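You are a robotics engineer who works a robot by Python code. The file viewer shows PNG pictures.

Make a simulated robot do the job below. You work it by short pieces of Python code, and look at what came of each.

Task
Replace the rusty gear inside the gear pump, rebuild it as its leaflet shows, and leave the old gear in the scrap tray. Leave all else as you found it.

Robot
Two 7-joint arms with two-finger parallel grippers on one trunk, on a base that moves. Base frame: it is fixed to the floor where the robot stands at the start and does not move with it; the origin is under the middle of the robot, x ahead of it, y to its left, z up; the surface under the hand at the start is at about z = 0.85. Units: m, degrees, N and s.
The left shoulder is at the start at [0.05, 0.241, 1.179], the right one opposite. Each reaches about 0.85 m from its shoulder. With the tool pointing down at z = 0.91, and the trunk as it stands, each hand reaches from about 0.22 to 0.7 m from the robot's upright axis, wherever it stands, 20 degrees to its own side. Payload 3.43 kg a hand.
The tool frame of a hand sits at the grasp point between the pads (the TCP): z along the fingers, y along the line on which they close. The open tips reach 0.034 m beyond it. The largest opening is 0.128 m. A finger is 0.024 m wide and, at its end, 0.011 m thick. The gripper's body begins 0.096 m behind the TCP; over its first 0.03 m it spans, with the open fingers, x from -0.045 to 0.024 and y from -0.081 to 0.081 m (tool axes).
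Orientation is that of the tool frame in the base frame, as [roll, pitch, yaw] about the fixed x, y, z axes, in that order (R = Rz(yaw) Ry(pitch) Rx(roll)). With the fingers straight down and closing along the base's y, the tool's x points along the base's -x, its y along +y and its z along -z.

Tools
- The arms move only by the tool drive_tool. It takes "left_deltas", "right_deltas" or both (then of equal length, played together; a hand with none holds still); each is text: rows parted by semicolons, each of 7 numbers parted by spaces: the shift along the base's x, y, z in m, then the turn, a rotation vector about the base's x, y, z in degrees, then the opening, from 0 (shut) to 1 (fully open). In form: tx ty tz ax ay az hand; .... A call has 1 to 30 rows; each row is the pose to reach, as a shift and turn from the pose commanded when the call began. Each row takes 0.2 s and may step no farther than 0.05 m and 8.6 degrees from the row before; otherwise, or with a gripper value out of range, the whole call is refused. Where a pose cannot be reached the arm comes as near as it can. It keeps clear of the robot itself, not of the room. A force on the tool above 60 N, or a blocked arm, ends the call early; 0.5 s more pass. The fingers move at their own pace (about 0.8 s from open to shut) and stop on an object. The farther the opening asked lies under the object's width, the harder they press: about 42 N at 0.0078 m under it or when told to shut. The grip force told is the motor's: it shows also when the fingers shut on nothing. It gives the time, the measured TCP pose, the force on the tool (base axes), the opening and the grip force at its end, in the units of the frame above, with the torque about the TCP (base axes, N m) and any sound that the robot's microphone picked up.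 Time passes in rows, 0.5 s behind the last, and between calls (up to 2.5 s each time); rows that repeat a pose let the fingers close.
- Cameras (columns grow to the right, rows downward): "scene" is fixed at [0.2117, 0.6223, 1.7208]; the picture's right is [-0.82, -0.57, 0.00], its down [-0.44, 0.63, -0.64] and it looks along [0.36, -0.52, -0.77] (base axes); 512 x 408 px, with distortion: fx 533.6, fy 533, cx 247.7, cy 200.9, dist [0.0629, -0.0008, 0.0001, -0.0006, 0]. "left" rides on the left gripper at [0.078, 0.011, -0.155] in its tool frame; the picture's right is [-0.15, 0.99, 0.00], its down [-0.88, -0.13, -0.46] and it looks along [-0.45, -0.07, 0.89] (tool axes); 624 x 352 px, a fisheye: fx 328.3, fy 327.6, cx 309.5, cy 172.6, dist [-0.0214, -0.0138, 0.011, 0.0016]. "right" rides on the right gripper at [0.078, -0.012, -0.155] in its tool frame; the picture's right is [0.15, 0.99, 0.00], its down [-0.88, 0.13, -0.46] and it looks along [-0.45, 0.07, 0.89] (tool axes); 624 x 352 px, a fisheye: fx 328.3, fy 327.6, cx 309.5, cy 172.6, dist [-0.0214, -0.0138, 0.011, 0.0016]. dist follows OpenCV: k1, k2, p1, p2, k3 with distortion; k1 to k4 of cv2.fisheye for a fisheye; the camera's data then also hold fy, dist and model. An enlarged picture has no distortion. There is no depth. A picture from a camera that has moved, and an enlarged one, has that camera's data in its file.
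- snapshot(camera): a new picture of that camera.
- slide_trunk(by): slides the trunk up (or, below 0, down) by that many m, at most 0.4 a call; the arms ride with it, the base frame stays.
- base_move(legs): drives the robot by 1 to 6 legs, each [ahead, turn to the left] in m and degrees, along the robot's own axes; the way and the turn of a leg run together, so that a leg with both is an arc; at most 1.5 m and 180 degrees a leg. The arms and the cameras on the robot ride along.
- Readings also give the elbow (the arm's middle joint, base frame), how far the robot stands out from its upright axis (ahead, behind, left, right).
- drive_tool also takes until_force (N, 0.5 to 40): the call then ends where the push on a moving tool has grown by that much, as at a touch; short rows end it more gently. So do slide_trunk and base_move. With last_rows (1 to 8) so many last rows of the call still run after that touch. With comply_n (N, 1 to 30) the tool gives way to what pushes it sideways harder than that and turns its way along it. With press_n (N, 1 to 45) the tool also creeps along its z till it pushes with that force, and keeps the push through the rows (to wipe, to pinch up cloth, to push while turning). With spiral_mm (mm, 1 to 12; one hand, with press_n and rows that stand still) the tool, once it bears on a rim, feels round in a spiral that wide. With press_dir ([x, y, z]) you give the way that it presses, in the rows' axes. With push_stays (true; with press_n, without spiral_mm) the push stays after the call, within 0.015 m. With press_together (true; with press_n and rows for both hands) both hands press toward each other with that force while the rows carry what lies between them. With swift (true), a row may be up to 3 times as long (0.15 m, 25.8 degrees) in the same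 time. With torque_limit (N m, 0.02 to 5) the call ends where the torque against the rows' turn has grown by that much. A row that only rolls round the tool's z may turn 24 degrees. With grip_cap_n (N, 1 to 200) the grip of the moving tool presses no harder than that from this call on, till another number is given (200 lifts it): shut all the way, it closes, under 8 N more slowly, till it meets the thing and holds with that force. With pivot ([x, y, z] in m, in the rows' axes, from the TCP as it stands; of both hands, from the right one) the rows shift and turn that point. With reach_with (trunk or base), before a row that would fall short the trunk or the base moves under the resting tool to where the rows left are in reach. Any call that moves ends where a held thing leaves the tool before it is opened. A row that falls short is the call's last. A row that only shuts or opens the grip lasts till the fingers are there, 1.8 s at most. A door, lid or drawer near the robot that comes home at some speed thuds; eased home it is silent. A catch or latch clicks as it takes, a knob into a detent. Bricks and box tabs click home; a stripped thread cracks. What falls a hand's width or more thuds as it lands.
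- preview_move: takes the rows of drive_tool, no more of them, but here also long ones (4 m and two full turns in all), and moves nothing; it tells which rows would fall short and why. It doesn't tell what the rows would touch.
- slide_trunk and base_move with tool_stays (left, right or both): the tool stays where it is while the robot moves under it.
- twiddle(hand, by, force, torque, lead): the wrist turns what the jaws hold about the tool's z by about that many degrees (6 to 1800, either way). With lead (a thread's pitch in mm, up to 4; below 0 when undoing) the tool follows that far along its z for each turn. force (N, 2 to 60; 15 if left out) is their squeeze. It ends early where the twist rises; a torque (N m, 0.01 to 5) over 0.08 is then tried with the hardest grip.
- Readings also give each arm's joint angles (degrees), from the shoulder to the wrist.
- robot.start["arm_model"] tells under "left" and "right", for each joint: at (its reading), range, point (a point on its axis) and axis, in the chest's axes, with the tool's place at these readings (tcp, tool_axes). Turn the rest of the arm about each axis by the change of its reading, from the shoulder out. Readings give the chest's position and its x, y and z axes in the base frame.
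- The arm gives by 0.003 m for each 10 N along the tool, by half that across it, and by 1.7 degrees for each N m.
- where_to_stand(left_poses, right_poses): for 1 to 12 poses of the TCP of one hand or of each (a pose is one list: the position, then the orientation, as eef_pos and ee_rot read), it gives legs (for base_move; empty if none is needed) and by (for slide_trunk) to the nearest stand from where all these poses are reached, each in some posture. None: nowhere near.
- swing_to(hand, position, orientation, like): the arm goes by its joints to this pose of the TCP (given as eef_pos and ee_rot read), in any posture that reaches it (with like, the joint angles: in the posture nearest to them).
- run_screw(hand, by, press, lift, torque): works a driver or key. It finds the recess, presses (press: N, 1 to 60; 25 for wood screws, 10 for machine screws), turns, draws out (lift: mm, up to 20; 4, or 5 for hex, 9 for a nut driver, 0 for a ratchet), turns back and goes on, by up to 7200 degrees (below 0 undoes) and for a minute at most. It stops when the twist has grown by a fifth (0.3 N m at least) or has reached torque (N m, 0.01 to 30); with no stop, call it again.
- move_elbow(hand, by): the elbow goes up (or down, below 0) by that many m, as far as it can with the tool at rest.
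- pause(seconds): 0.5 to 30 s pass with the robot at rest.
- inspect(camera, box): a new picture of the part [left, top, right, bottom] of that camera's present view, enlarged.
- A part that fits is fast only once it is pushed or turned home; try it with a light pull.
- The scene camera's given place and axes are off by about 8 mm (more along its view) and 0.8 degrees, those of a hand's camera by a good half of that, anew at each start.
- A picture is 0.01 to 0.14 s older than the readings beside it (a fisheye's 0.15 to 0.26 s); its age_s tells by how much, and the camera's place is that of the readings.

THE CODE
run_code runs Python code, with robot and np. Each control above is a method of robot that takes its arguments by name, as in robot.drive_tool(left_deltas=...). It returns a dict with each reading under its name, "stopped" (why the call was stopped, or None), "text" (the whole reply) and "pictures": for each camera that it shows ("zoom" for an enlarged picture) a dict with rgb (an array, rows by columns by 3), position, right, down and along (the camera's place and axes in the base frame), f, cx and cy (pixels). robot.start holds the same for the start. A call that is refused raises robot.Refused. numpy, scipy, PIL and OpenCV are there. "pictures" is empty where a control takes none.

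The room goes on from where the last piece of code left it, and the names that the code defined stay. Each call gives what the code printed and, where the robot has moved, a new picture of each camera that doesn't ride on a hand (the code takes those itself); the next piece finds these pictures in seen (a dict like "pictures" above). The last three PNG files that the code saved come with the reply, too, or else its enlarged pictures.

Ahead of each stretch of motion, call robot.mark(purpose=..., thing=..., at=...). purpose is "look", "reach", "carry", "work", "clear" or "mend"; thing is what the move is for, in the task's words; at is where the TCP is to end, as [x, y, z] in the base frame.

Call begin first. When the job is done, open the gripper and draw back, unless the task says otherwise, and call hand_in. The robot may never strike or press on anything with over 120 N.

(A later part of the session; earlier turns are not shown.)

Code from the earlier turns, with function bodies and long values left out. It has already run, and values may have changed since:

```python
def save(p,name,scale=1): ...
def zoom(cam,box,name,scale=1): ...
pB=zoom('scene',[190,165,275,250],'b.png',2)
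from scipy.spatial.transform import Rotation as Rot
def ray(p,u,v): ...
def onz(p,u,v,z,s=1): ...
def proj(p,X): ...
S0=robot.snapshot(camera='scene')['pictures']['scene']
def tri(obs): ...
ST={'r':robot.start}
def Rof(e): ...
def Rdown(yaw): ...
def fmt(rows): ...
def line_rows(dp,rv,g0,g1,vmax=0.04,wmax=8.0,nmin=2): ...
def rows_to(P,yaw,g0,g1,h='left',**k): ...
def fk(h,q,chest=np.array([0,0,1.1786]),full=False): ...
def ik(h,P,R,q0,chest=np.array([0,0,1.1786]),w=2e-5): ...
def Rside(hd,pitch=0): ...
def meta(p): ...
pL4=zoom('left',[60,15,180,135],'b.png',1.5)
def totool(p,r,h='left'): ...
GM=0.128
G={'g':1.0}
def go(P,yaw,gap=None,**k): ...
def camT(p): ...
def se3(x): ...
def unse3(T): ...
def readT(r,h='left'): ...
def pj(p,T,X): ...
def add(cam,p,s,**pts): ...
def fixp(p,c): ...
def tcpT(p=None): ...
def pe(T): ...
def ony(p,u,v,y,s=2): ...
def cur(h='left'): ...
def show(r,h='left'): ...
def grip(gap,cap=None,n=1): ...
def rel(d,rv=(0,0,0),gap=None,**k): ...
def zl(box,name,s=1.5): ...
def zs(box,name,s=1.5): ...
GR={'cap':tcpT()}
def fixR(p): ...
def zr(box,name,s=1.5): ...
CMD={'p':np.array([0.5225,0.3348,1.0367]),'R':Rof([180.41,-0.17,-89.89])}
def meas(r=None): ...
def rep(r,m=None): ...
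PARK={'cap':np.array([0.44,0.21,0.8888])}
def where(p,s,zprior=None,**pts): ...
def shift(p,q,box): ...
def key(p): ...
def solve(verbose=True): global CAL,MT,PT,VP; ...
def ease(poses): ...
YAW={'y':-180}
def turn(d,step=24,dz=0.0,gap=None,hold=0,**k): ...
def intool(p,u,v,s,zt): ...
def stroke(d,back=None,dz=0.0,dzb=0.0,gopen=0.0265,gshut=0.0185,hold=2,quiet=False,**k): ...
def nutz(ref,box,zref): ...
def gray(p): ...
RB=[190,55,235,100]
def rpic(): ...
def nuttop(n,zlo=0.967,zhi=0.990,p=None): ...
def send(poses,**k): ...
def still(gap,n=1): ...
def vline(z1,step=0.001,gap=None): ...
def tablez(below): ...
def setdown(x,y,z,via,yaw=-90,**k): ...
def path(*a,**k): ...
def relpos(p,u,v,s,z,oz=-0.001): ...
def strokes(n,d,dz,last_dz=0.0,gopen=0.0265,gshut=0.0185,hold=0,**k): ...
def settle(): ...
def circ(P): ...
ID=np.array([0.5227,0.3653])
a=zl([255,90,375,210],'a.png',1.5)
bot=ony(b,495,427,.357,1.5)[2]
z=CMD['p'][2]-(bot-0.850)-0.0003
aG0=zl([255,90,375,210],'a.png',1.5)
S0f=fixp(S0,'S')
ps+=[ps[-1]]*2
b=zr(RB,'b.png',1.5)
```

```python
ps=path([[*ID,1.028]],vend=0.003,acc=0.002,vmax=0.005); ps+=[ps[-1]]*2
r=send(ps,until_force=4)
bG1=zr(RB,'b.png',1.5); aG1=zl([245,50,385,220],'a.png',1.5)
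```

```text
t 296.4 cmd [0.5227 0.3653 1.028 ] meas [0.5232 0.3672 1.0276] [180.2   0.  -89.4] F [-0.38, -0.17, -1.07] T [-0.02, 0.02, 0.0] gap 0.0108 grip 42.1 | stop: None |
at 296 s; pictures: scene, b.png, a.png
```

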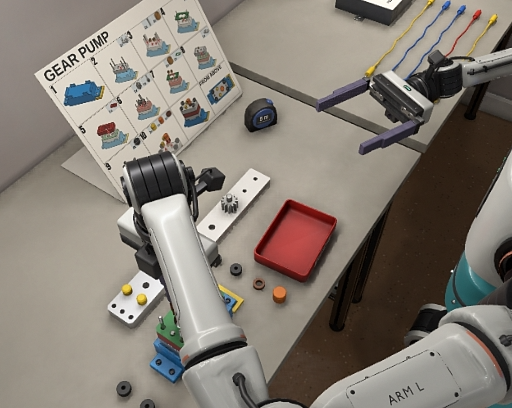

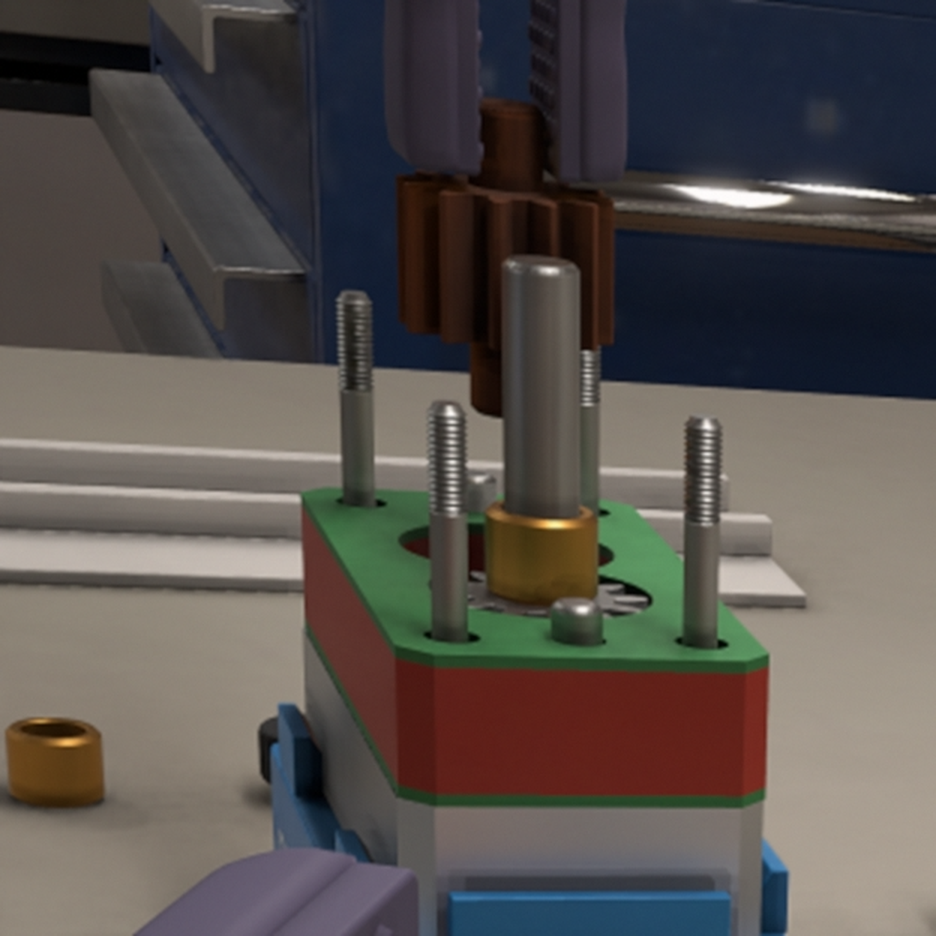

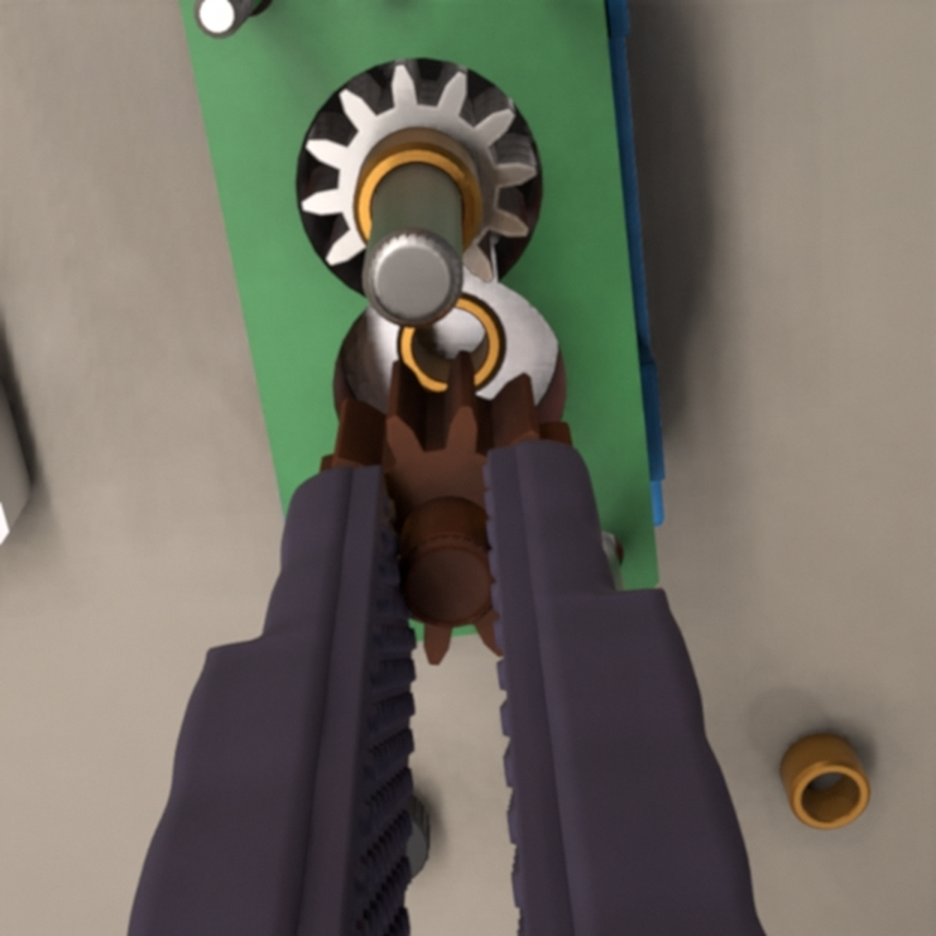

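```python
print(ony(bG1,495,417,.3605,1.5),ony(bG1,402,180,.3664,1.5),ony(bG1,402,325,.3664,1.5),ony(bG1,510,102,.3664,1.5))
TILT={'t':0.0}
def rows_tilt(ps,t0,t1,fr=(0,1)):
    P=np.array([CMD['p']]+[p[0] for p in ps]); S=np.cumsum(np.linalg.norm(np.diff(P,axis=0),axis=1)); f=S/S[-1]
    R0=Rot.from_euler('x',t0,degrees=True)*Rdown(YAW['y']); rows=[]
    for (p,y,g),k in zip(ps,f):
        t=t0+(t1-t0)*np.clip((k-fr[0])/(fr[1]-fr[0]),0,1); R=Rot.from_euler('x',t,degrees=True)*Rdown(y)
        rows.append(list(p-CMD['p'])+list((R*R0.inv()).as_rotvec(degrees=True))+[g/GM])
    return rows
ps=path([[*ID,1.068],[0.49,0.24,1.066],[0.478,0.105,0.99],[0.478,0.105,0.924]],rad=0.025,vmax=0.032)
rows=rows_tilt(ps,0,-35,(0.38,0.9)); pv=robot.preview_move(left_deltas=fmt(rows))['text']; print(len(rows),pv)
if 'every row' in pv:
    r=robot.drive_tool(left_deltas=fmt(rows)); ST['r']=r; assert r['stopped'] is None,r['stopped']
    CMD['p']=ps[-1][0]; TILT['t']=-35; rep(r); print(r['left_joint angles'])
    b=zr([150,110,290,240],'b.png',1.2)
```

```text
[0.5212 0.3605 0.9546] [0.5077 0.3664 0.9903] [0.5073 0.3664 0.9675] [0.525  0.3664 1.0038]
15 every row is in reach
t 299.8 cmd [0.478 0.105 0.924] meas [0.4792 0.1062 0.9233] [179.8 -34.8 -89.3] F [0.3, 0.3, -1.0] T [0.06, 0.02, 0.0] gap 0.0108 grip 42.0 | stop: None | 
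[77.9, 55.7, -87.2, 114.5, -78.9, 57.1, -37.2]
at 300 s; pictures: scene, b.png
```

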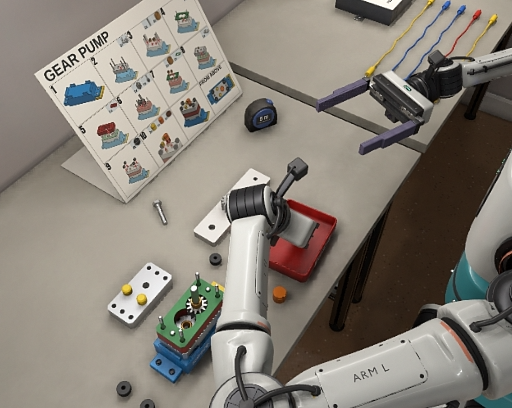

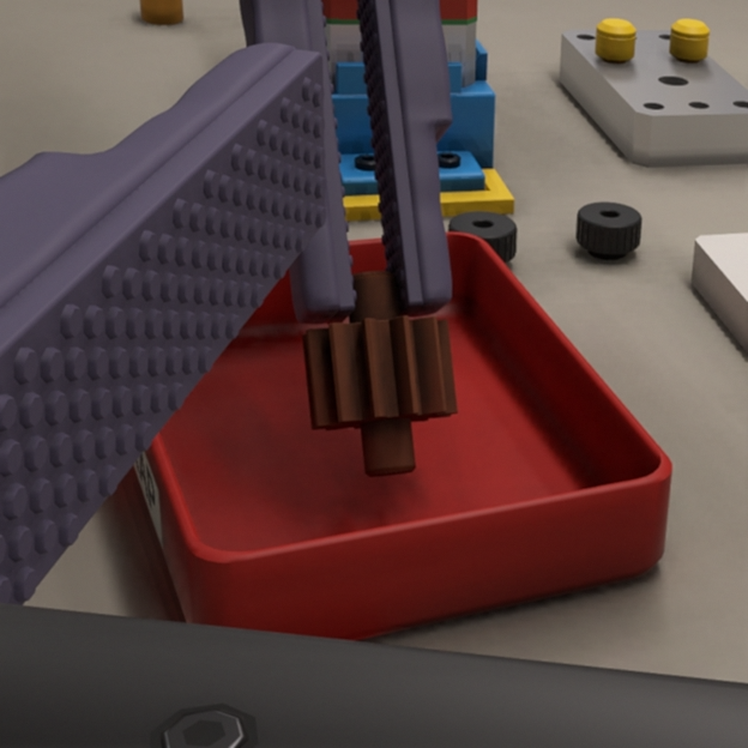

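```python
rows=[[0,0,-0.002*k,0,0,0,0] for k in range(1,3)]+[[0,0,-0.004-0.0012*k,0,0,0,0] for k in range(1,8)]
r=robot.drive_tool(left_deltas=fmt(rows),until_force=2.0); ST['r']=r; m=meas(r); rep(r,m)
sP=zs([148,272,233,357],'a.png',2); b=zr([150,110,290,240],'b.png',1.0)
```

```text
t 301.6 cmd [0.478 0.105 0.924] meas [0.4785 0.104  0.9169] [179.8 -34.8 -89.4] F [0.1, 0.6, 0.9] T [-0.07, 0.0, -0.01] gap 0.0108 grip 42.3 | stop: stopped in row 6 (left hand): the force on the tool changed by as much as was asked; the commanded pose now lies on the row's line, as far along as the tool got | stopped in row 6 (left hand): the force on the tool changed by as much as was asked; the commanded pose now lies on the row's line, as far along as the tool got
at 302 s; pictures: scene, a.png, b.png
```

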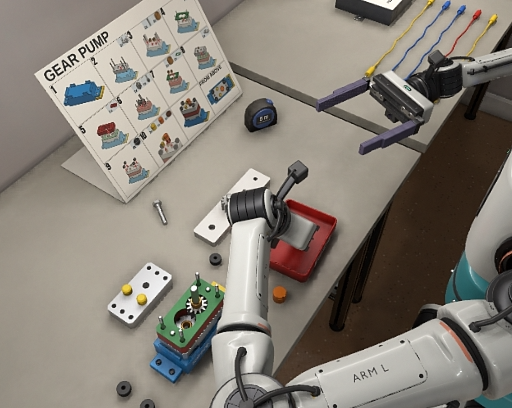

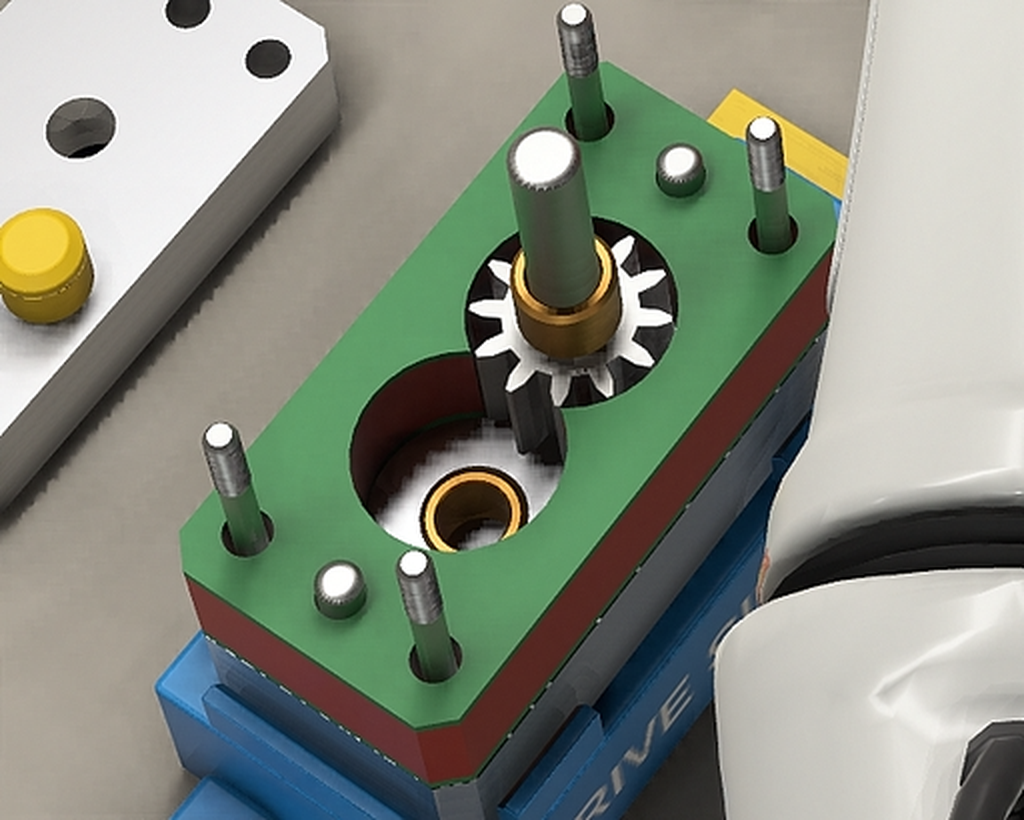

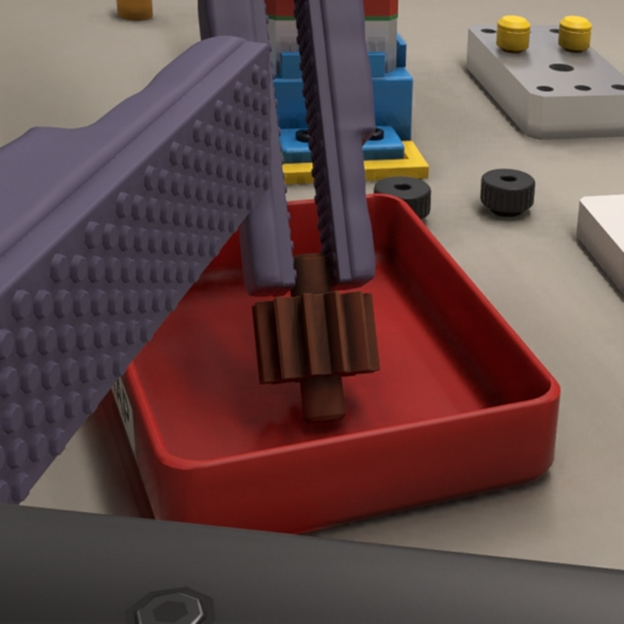

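```python
CMD['p']=np.array([0.478,0.105,0.9171])
qS=fixp(pB,'S')
tt=[(398,335),(405,365),(432,391),(475,399),(518,392),(550,371),(566,342),(558,310),(531,284),(415,301)]
print(circ([onz(qS,*uv,0.8895,2) for uv in tt]))
q4=fixp(pL4,'L'); print(circ([onz(q4,*uv,0.8895,2) for uv in [(594,689),(625,661),(669,657),(716,680),(755,720),(773,765),(765,805),(735,832),(693,836),(647,815)]]))
sg=zs([212,185,247,222],'a.png',2)
```

```text
(array([0.6288, 0.1026]), np.float64(0.017074824298607065), np.float64(0.5025666437284692), array([  33.6,   60.7,   90.4,  121.3,  152.3, -178.8, -151.4, -122.4,  -91.6,    0.9]))
(array([0.6286, 0.1023]), np.float64(0.017153280256878276), np.float64(0.39370791586166015), array([ -88.6, -120.2, -149.9, -179.6,  149.5,  120.9,   91.7,   59.8,   30.2,    0.2]))
at 302 s; pictures: a.png
```

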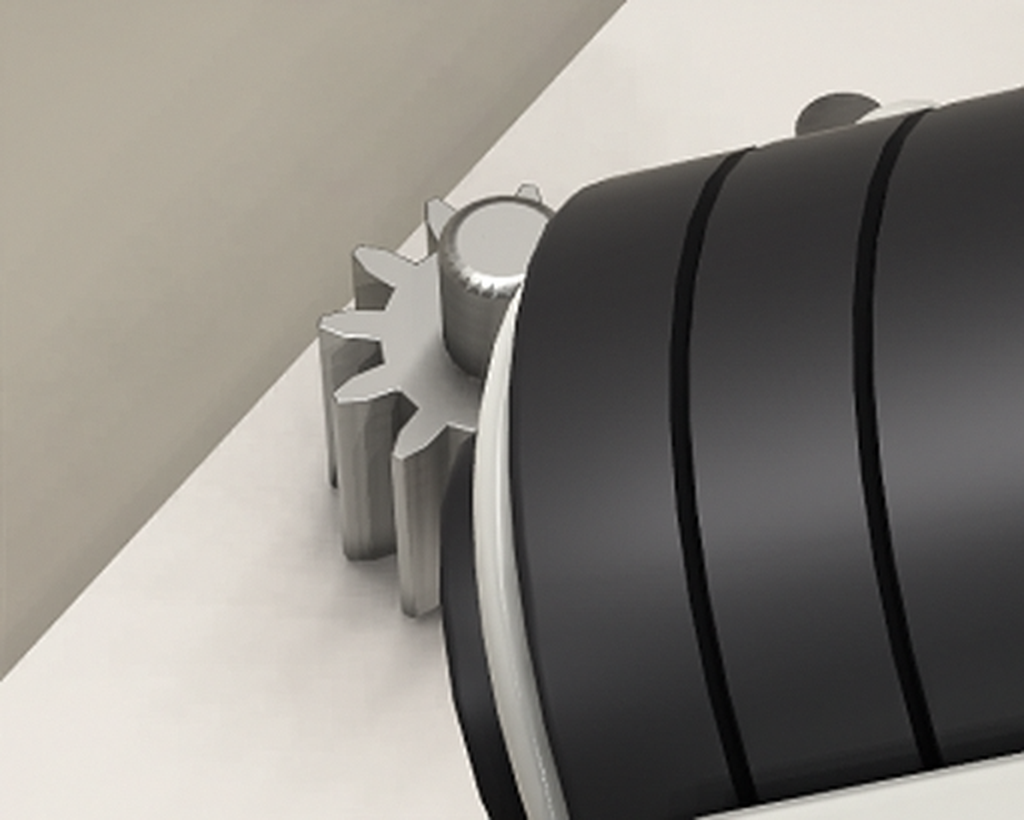

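```python
robot.mark(purpose='clear',thing='rusty gear',at=[0.478,0.125,0.95])
r=robot.drive_tool(left_deltas=fmt([[0,0,0,0,0,0,0.024/GM]])); G['g']=0.024/GM; ST['r']=r; rep(r)
robot.mark(purpose='reach',thing='new gear',at=[0.6285,0.1025,0.9273])
ps=path([[0.478,0.125,0.948],[0.56,0.115,0.985],[0.6278,0.102,0.985],[0.6278,0.102,0.945]],yaw=-74.2,gap=0.022,rad=0.02,vmax=0.026,vend=0.006,acc=0.008)
rows=rows_tilt(ps,-35,0,(0.12,0.75)); pv=robot.preview_move(left_deltas=fmt(rows))['text']; print(len(rows),pv)
r=robot.drive_tool(left_deltas=fmt(rows)); ST['r']=r; assert r['stopped'] is None,r['stopped']
CMD['p']=ps[-1][0]; TILT['t']=0; YAW['y']=-74.2; G['g']=0.022/GM; rep(r); settle()
a=zl([255,80,375,200],'a.png',1.5); b=zr([285,115,350,180],'b.png',1.5)
```

```text
t 302.3 cmd [0.478  0.105  0.9171] meas [0.4786 0.1039 0.9171] [179.9 -34.8 -89.4] F [0.06, 0.01, 0.43] T [-0.01, -0.02, 0.01] gap 0.0242 grip 0.2 | stop: None | 
12 every row is in reach
t 305.3 cmd [0.6278 0.102  0.945 ] meas [0.6282 0.103  0.9437] [180.   -0.2 -74.4] F [-0.4, -0.4, 0.4] T [0.04, -0.01, -0.01] gap 0.0218 grip 0.0 | stop: None | 
t 305.8 cmd [0.6278 0.102  0.945 ] meas [0.6281 0.1029 0.9439] [180.   -0.2 -74.4] F [0.47, -0.39, -0.21] T [-0.01, 0.01, 0.02] gap 0.0218 grip 0.0 | stop: None |
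at 306 s; pictures: scene, a.png, b.png
```

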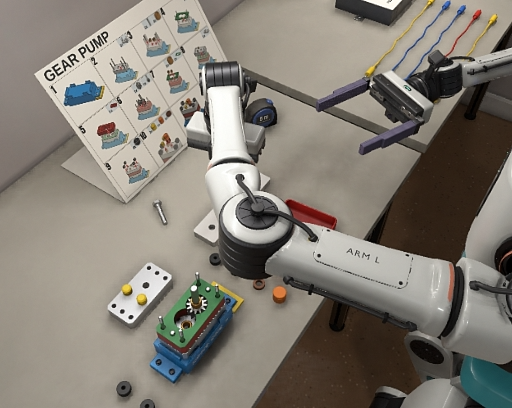

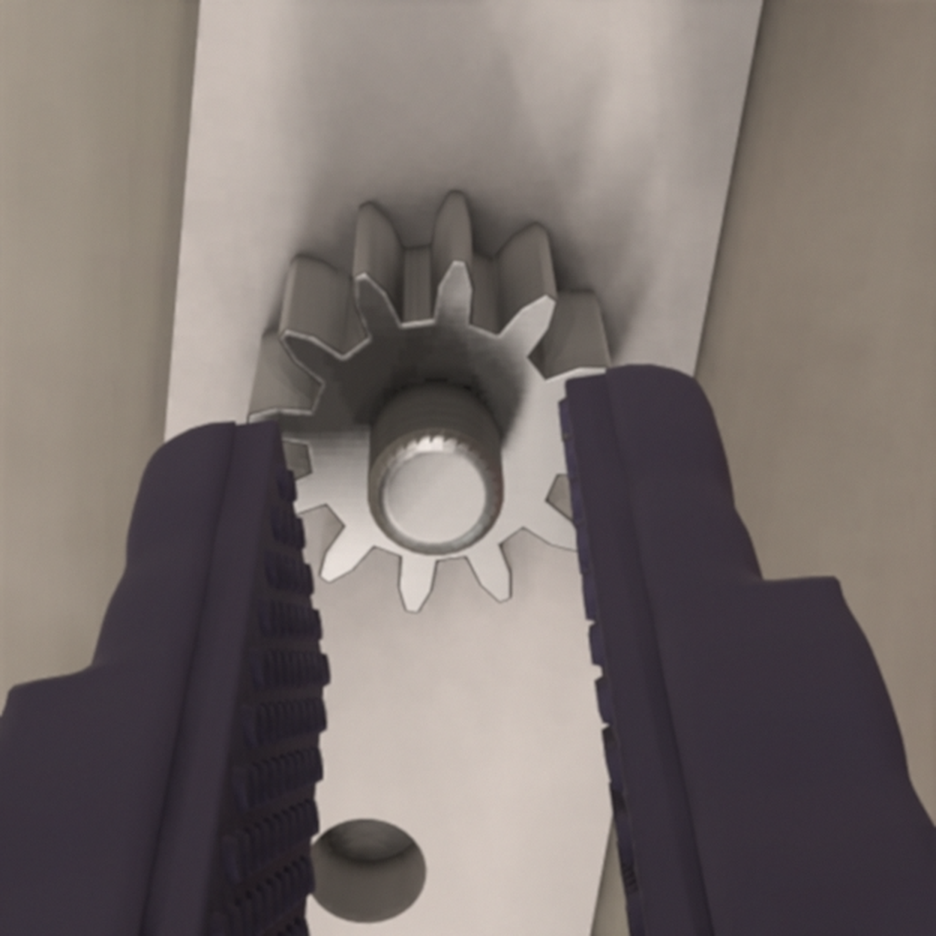

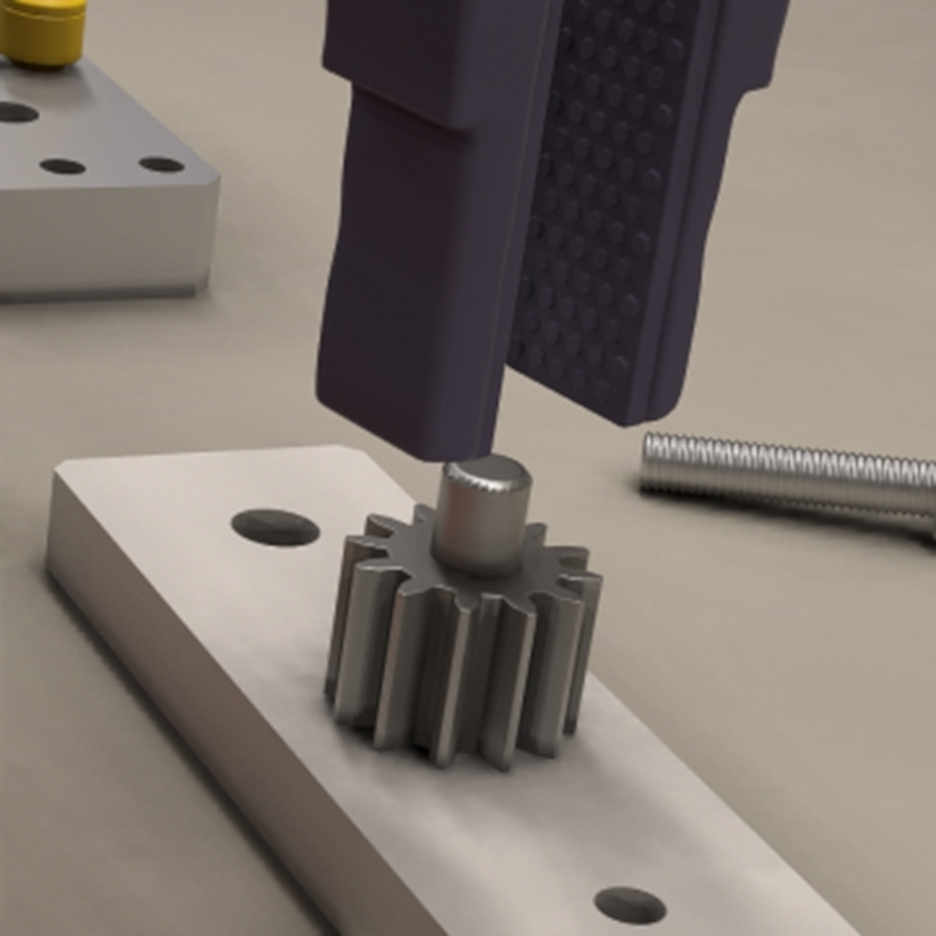

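```python
print('gt right',ony(b,487,468,.1027,1.5))
T=tcpT(); 
for nm,uv,sy in(('near',(490,457),1),('far',(628,427),-1)):
    X=(T@[0.0117,sy*(0.0109+0.001),0.034,1])[:3]; print(nm,X,ony(b,*uv,X[1],1.5))
tt=[(283,332),(360,277),(459,262),(552,298),(507,600),(413,611),(324,579),(250,417)]
for oz in(-0.001,0.0):
    print(relpos(a,435,496,1.5,0.9026,oz),circ([relpos(a,*uv,1.5,0.8896,oz) for uv in tt])[:3])
print('old gear in tool',intool(aG0,441,502,1.5,0.034-0.0092), 'after lift',intool(aG1,449,585,1.5,0.034-0.0092))
```

```text
gt right [0.6284 0.1027 0.9024]
near [0.6204 0.0878 0.9097] [0.6199 0.0878 0.9111]
far [0.6433 0.0943 0.9096] [0.6435 0.0943 0.9111]
[ 0.0005 -0.     -0.    ] (array([0.0004, 0.0001]), np.float64(0.017079200706630805), np.float64(0.06323036131935995))
[ 0.0004  0.0004 -0.    ] (array([0.0003, 0.0005]), np.float64(0.017160439121962967), np.float64(0.06323036131936151))
old gear in tool [-0.0005 -0.0002  0.0248] after lift [-0.0007 -0.0002  0.0248]
at 306 s; pictures: none, as the robot has not moved
```

```python
NG=np.array([0.6282,0.1024])
r=send(path([[*NG,0.9272]],vend=0.004,acc=0.004))
r=send(still(0.0,2))
robot.mark(purpose='carry',thing='new gear',at=[0.5238,0.3664,0.9686])
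ps=path([[*NG,0.951]],vend=0.002,acc=0.002,vmax=0.005)
r=send(ps,until_force=4)
b=zr([285,100,355,170],'b.png',1.2)
```

```text
t 307.0 cmd [0.6282 0.1024 0.9272] meas [0.629  0.1029 0.9266] [180.   -0.2 -74.4] F [0.2, -1.0, 0.8] T [-0.02, 0.02, -0.01] gap 0.0218 grip 0.2 | stop: None | 
t 308.0 cmd [0.6282 0.1024 0.9272] meas [0.6289 0.1029 0.9265] [180.   -0.2 -74.4] F [0.02, -0.22, -0.12] T [0.02, -0.03, -0.03] gap 0.0109 grip 42.3 | stop: None | 
t 309.8 cmd [0.6282 0.1024 0.951 ] meas [0.6292 0.1035 0.9497] [179.9  -0.2 -74.4] F [-0.7, 0.5, -1.0] T [-0.01, 0.0, 0.03] gap 0.0109 grip 42.2 | stop: None |
at 310 s; pictures: scene, b.png
```

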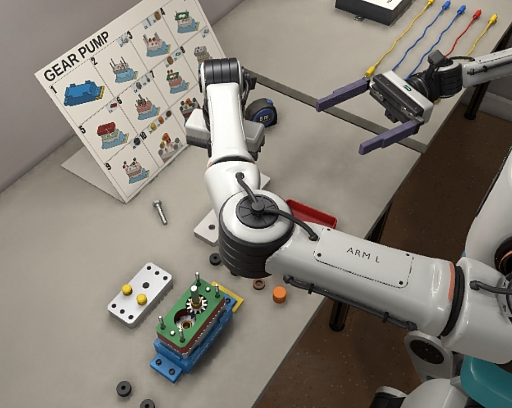

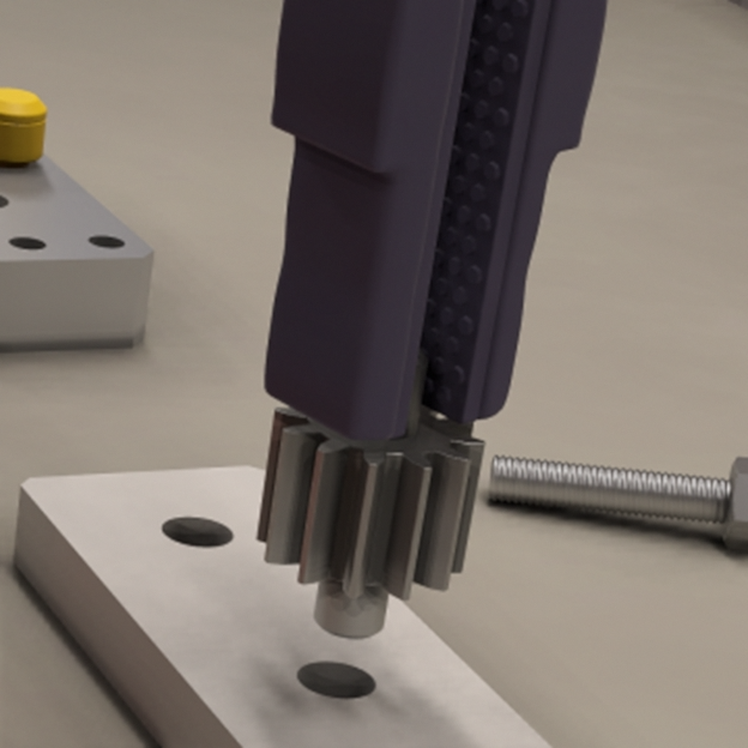

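```python
ps=path([[0.622,0.13,1.03],[0.575,0.35,1.072],[*ID,1.072],[*ID,1.028]],yaw=-89.4,rad=0.025,vmax=0.034,vend=0.006,acc=0.01,yfrac=(0.1,0.75))
r=send(ps); settle()
a=zl([245,50,385,220],'a.png',1.5); b=zr(RB,'b.png',1.5)
print('left: shaft',shift(aG1,a,(235,145,315,225)),'stud',shift(aG1,a,(125,0,170,30)),'gear teeth',shift(aG1,a,(190,30,360,110)),'lower bush',shift(aG1,a,(305,190,345,240)))
print('right: finger',shift(bG1,b,(245,70,325,118)),shift(bG1,b,(365,70,425,122)),'stud',shift(bG1,b,(275,260,320,320)))
```

```text
t 313.2 cmd [0.5227 0.3653 1.028 ] meas [0.5236 0.3662 1.0275] [179.9   0.2 -89.1] F [-0.3, 0.6, -1.5] T [-0.03, 0.03, 0.02] gap 0.0109 grip 42.2 | stop: None | 
t 313.7 cmd [0.5227 0.3653 1.028 ] meas [0.5237 0.3662 1.0277] [180.    0.2 -89.1] F [0.29, 0.27, -1.31] T [0.02, 0.0, 0.02] gap 0.0109 grip 41.8 | stop: None | 
left: shaft [-3.78  1.62  0.97] stud [-2.77  1.33  0.99] gear teeth [-3.85  1.35  0.99] lower bush [-4.85  1.01  0.97]
right: finger [-149.28  410.42    0.7 ] [-2.2  -1.24  0.98] stud [-0.08 -0.19  0.95]
at 314 s; pictures: scene, a.png, b.png
```

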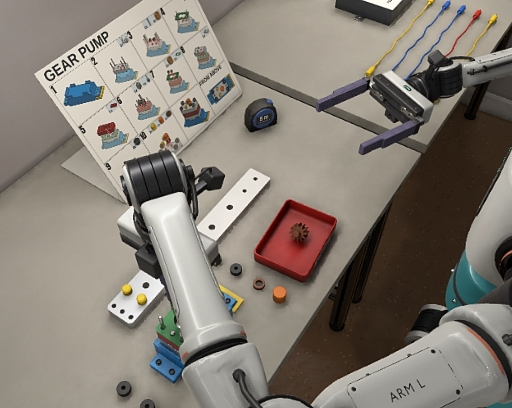

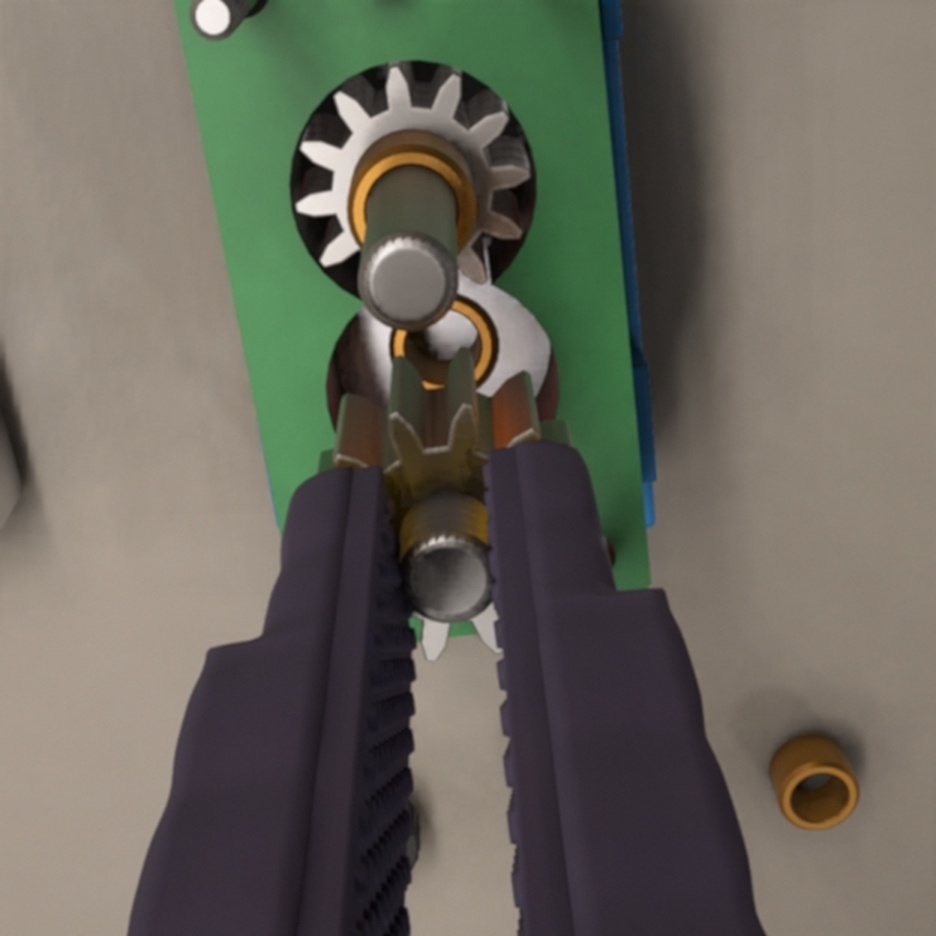

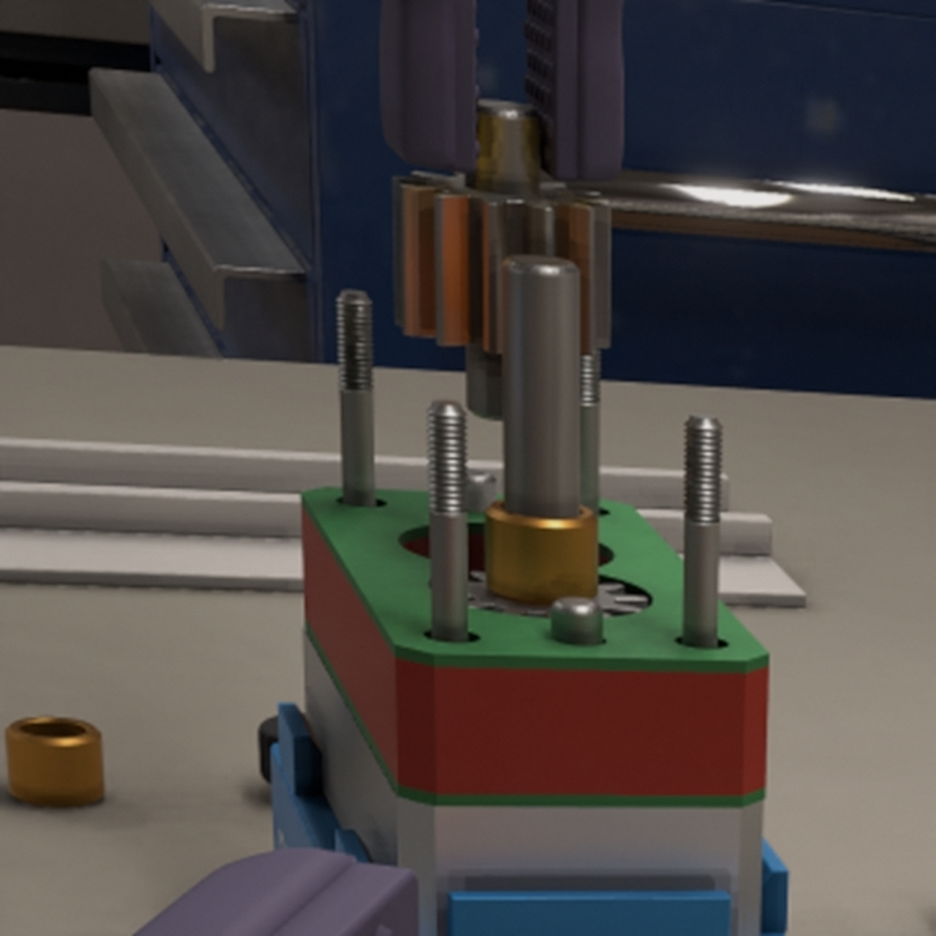

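```python
ID2=ID+[0.0008,0.0005]
r=send(path([[*ID2,0.9955]],vend=0.004,acc=0.004,vmax=0.012)); settle()
a=zl([262,85,362,205],'a.png',2); b=zr(RB,'b.png',1.5)
```

```text
t 315.0 cmd [0.5235 0.3658 0.9955] meas [0.5235 0.3648 0.9948] [179.9   0.2 -89.1] F [0.1, 0.1, -1.9] T [0.0, -0.03, 0.0] gap 0.0109 grip 42.3 | stop: None | 
t 315.5 cmd [0.5235 0.3658 0.9955] meas [0.5234 0.365  0.9951] [180.    0.2 -89.1] F [-0.19, 0.19, -1.34] T [0.0, 0.02, 0.02] gap 0.0109 grip 42.1 | stop: None |
at 316 s; pictures: scene, a.png, b.png
```

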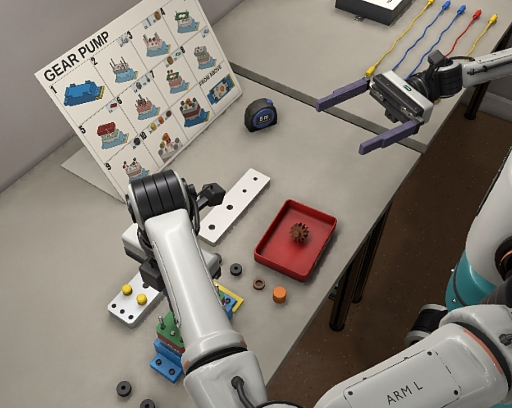

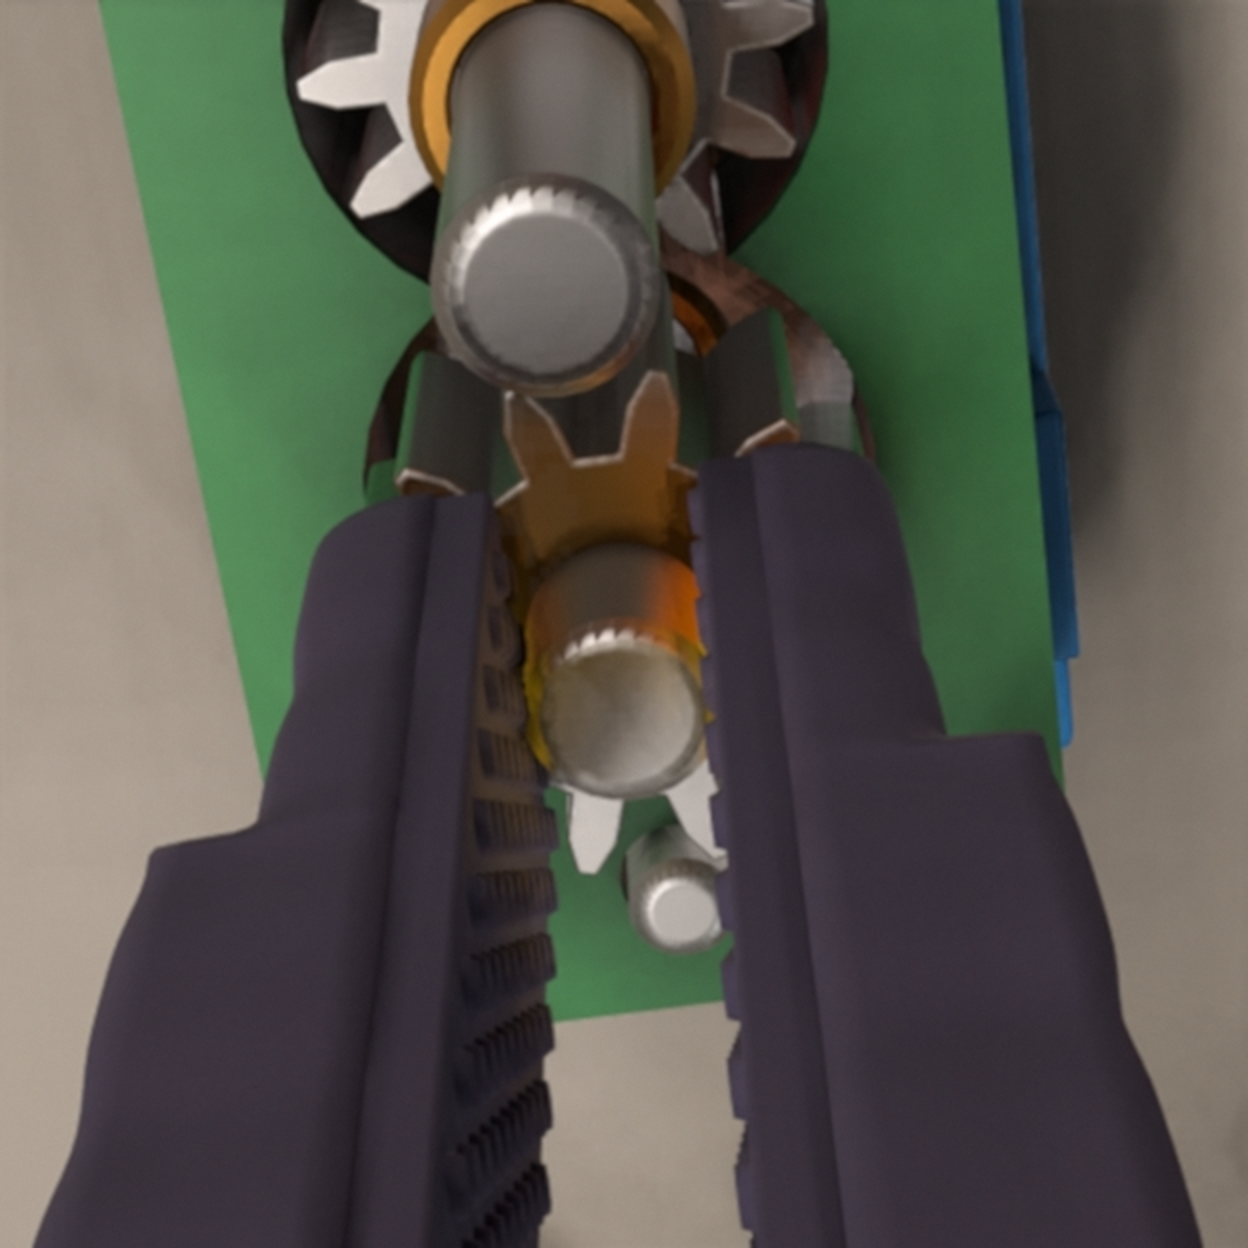

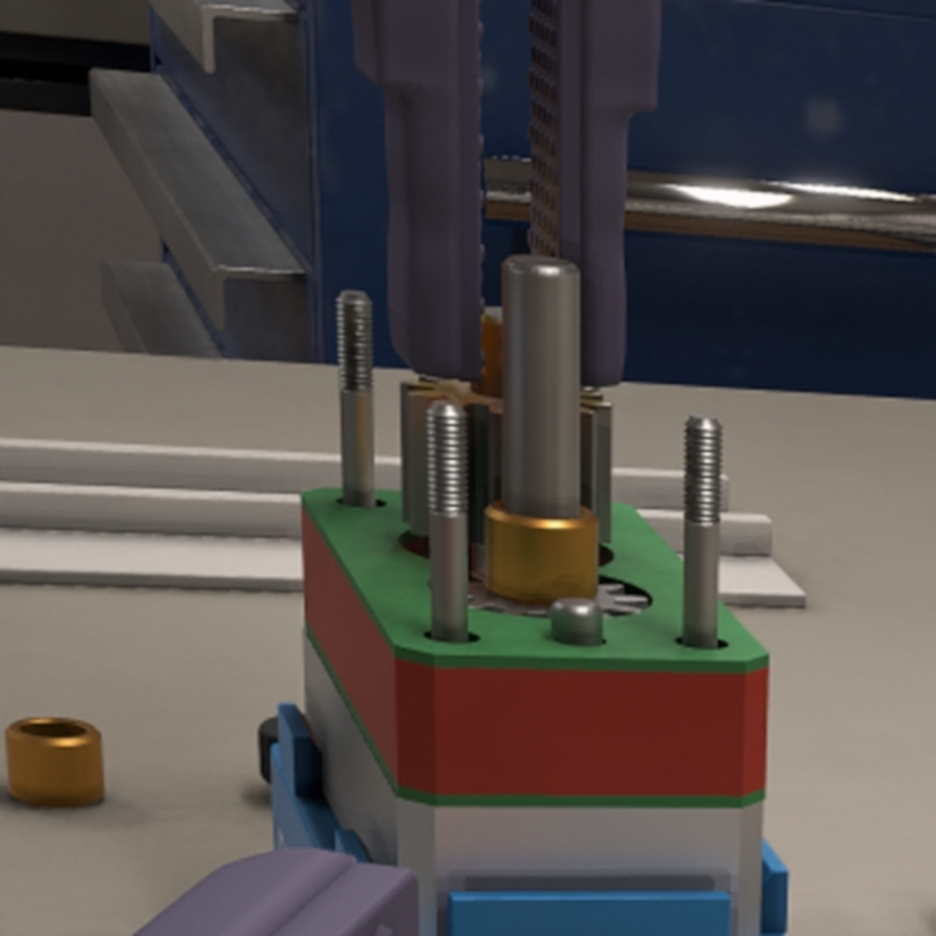

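```python
tz=ony(b,590,386,.3545,1.5)[2]+0.034; oz=tz-CMD['p'][2]; gtop=ony(b,609,406,.3664,1.5)[2]; print(tz,oz,'gear top',gtop,'jt',ony(b,492,310,.3664,1.5))
sh=relpos(a,547,286,2,.984,oz); dw=relpos(a,682,912,2,.9372,oz); jt=relpos(a,623,717,2,gtop+0.013,oz)
print('shaft',sh,'dowel',dw,'journal',jt)
cg=circ([relpos(a,*uv,2,gtop,oz) for uv in [(403,474),(514,394),(655,372),(792,424),(589,873)]]); print('new',cg)
cd=circ([relpos(a,*uv,2,.9307,oz) for uv in [(298,88),(355,212),(793,150),(812,14),(708,252)]]); print('drive',cd)
print('gasket',circ([relpos(a,*uv,2,.932,oz) for uv in [(283,40),(300,140),(350,220),(430,282),(828,40),(810,140),(770,215),(728,256)]])[:2])
# same measures in the old-gear picture
sv=CMD['p'].copy();CMD['p']=GR['gear']
print('old: shaft',relpos(aG0,372,316,1.5,.984,0.0006),'dowel',relpos(aG0,494,788,1.5,.9372,0.0006),'journal',relpos(aG0,441,502,1.5,.9439,0.0006)); CMD['p']=sv
```

```text
0.9956675757513542 0.00016757575135417646 gear top 0.9562481709723828 jt [0.5219 0.3664 0.9709]
shaft [-0.     -0.0305  0.    ] dowel [-0.0004  0.0313  0.    ] journal [ 0.0001  0.0009 -0.    ]
new (array([-0.    ,  0.0009]), np.float64(0.017342312141735705), np.float64(-14.854221359708239), array([ -45.7,  -74.7, -104.1, -134.6,   74.8]))
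drive (array([ 0.0002, -0.0303]), np.float64(0.017247299856342137), np.float64(0.13517338832803463), array([   0.3,   30.8,  149.8, -179.8,  119.6]))
gasket (array([ 0.    , -0.0306]), np.float64(0.01796509006498518))
old: shaft [ 0.0005 -0.0302 -0.    ] dowel [-0.0004  0.0315  0.    ] journal [ 0.0002  0.0004 -0.    ]
at 316 s; pictures: none, as the robot has not moved
```

```python
ps=vline(0.9705,0.0018)+[(np.array([*ID2,z]),YAW['y'],0) for z in(0.9692,0.9684,0.9684,0.9684)]
r=send(ps,until_force=3.5)
a=zl([255,90,375,210],'a.png',1.5); b=zr(RB,'b.png',1.5)
```

```text
t 319.3 cmd [0.5235 0.3658 0.9684] meas [0.5236 0.3658 0.9692] [180.    0.2 -89.1] F [-0.74, -0.27, -0.82] T [-0.03, 0.04, -0.01] gap 0.0109 grip 42.1 | stop: None |
at 319 s; pictures: scene, a.png, b.png
```

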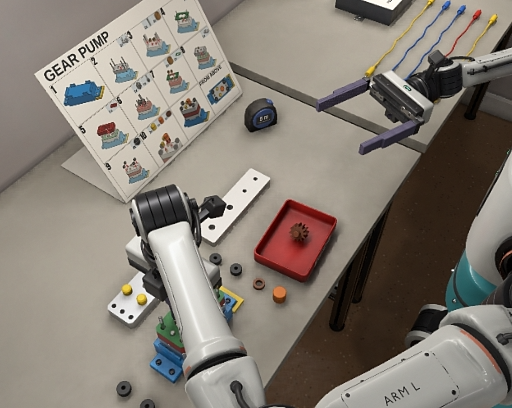

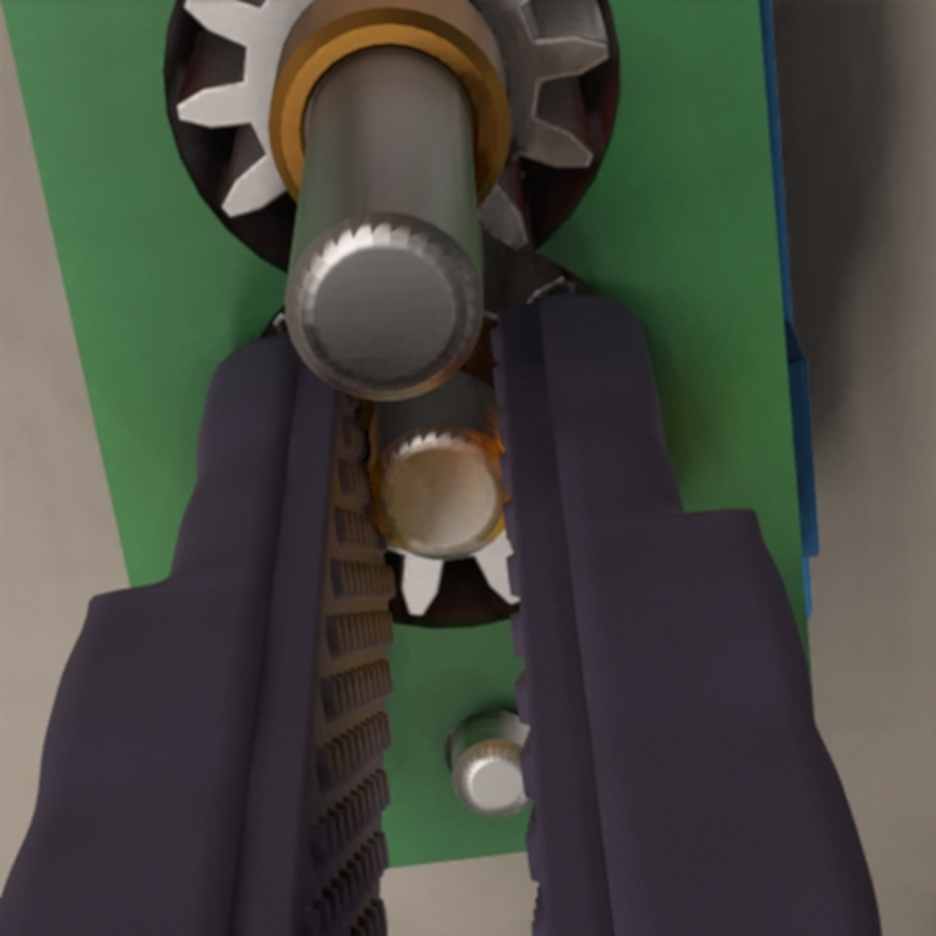

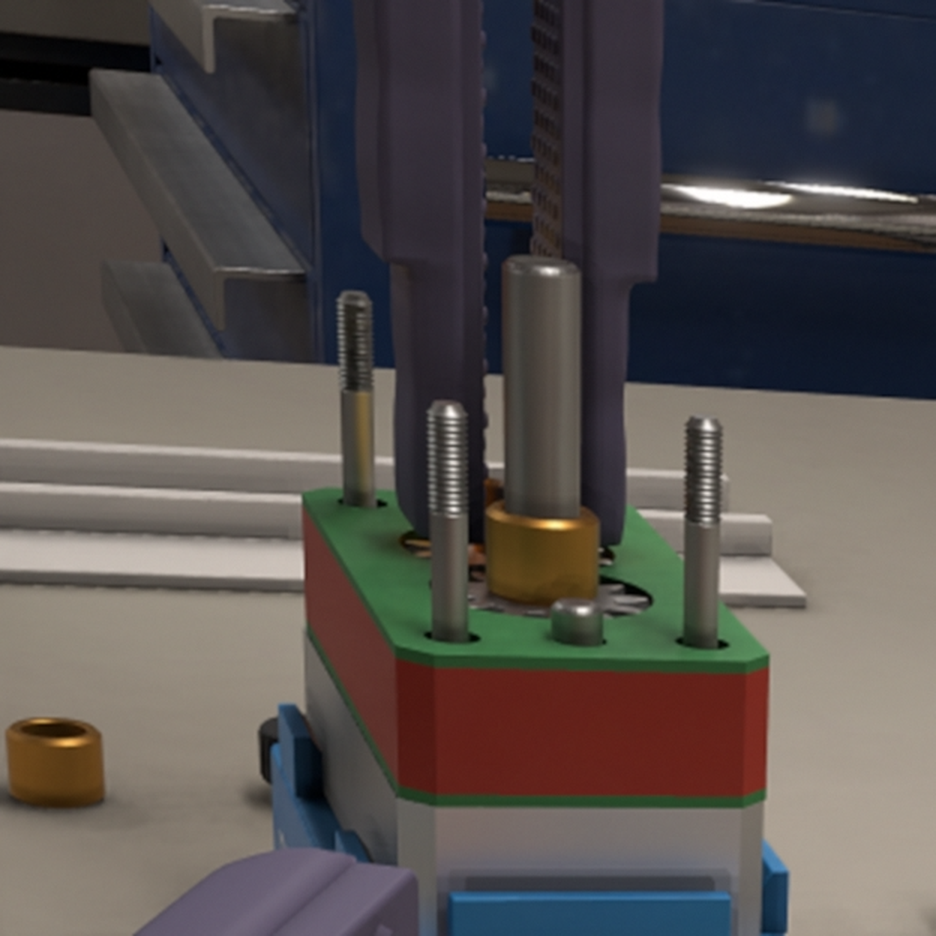

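```python
robot.mark(purpose='clear',thing='new gear',at=[0.5238,0.3664,1.0])
p=CMD['p']+[0,0,-0.0005]
r=send([(p,YAW['y'],0),(p,YAW['y'],0.020)])
robot.mark(purpose='reach',thing='idler bush',at=[0.455,0.49,0.887])
ps=path([[*ID2,1.02],[0.485,0.435,1.02],[0.455,0.49,0.98],[0.455,0.49,0.912]],yaw=-89.5,gap=0.028,gfrac=(0.2,0.6),rad=0.022,vend=0.006)
r=send(ps); settle()
a=zl([265,100,365,200],'a.png',1.2); sP=zs([160,280,230,350],'b.png',2); b=zr(RB,'c.png',1.5)
```

```text
t 320.2 cmd [0.5235 0.3658 0.9679] meas [0.5238 0.3661 0.9678] [179.9   0.  -89.4] F [0.3, -1.0, -1.0] T [0.04, -0.01, 0.0] gap 0.0199 grip 0.1 | stop: None | 
t 323.0 cmd [0.455 0.49  0.912] meas [0.4542 0.4913 0.9115] [180.1  -0.1 -89.4] F [0.2, 0.0, -0.5] T [0.01, 0.0, -0.02] gap 0.0281 grip 0.0 | stop: None | 
t 323.5 cmd [0.455 0.49  0.912] meas [0.4545 0.491  0.9118] [180.2  -0.1 -89.4] F [-0.18, -0.09, -0.25] T [-0.01, -0.04, 0.02] gap 0.0281 grip 0.1 | stop: None |
at 324 s; pictures: scene, a.png, b.png, c.png
```

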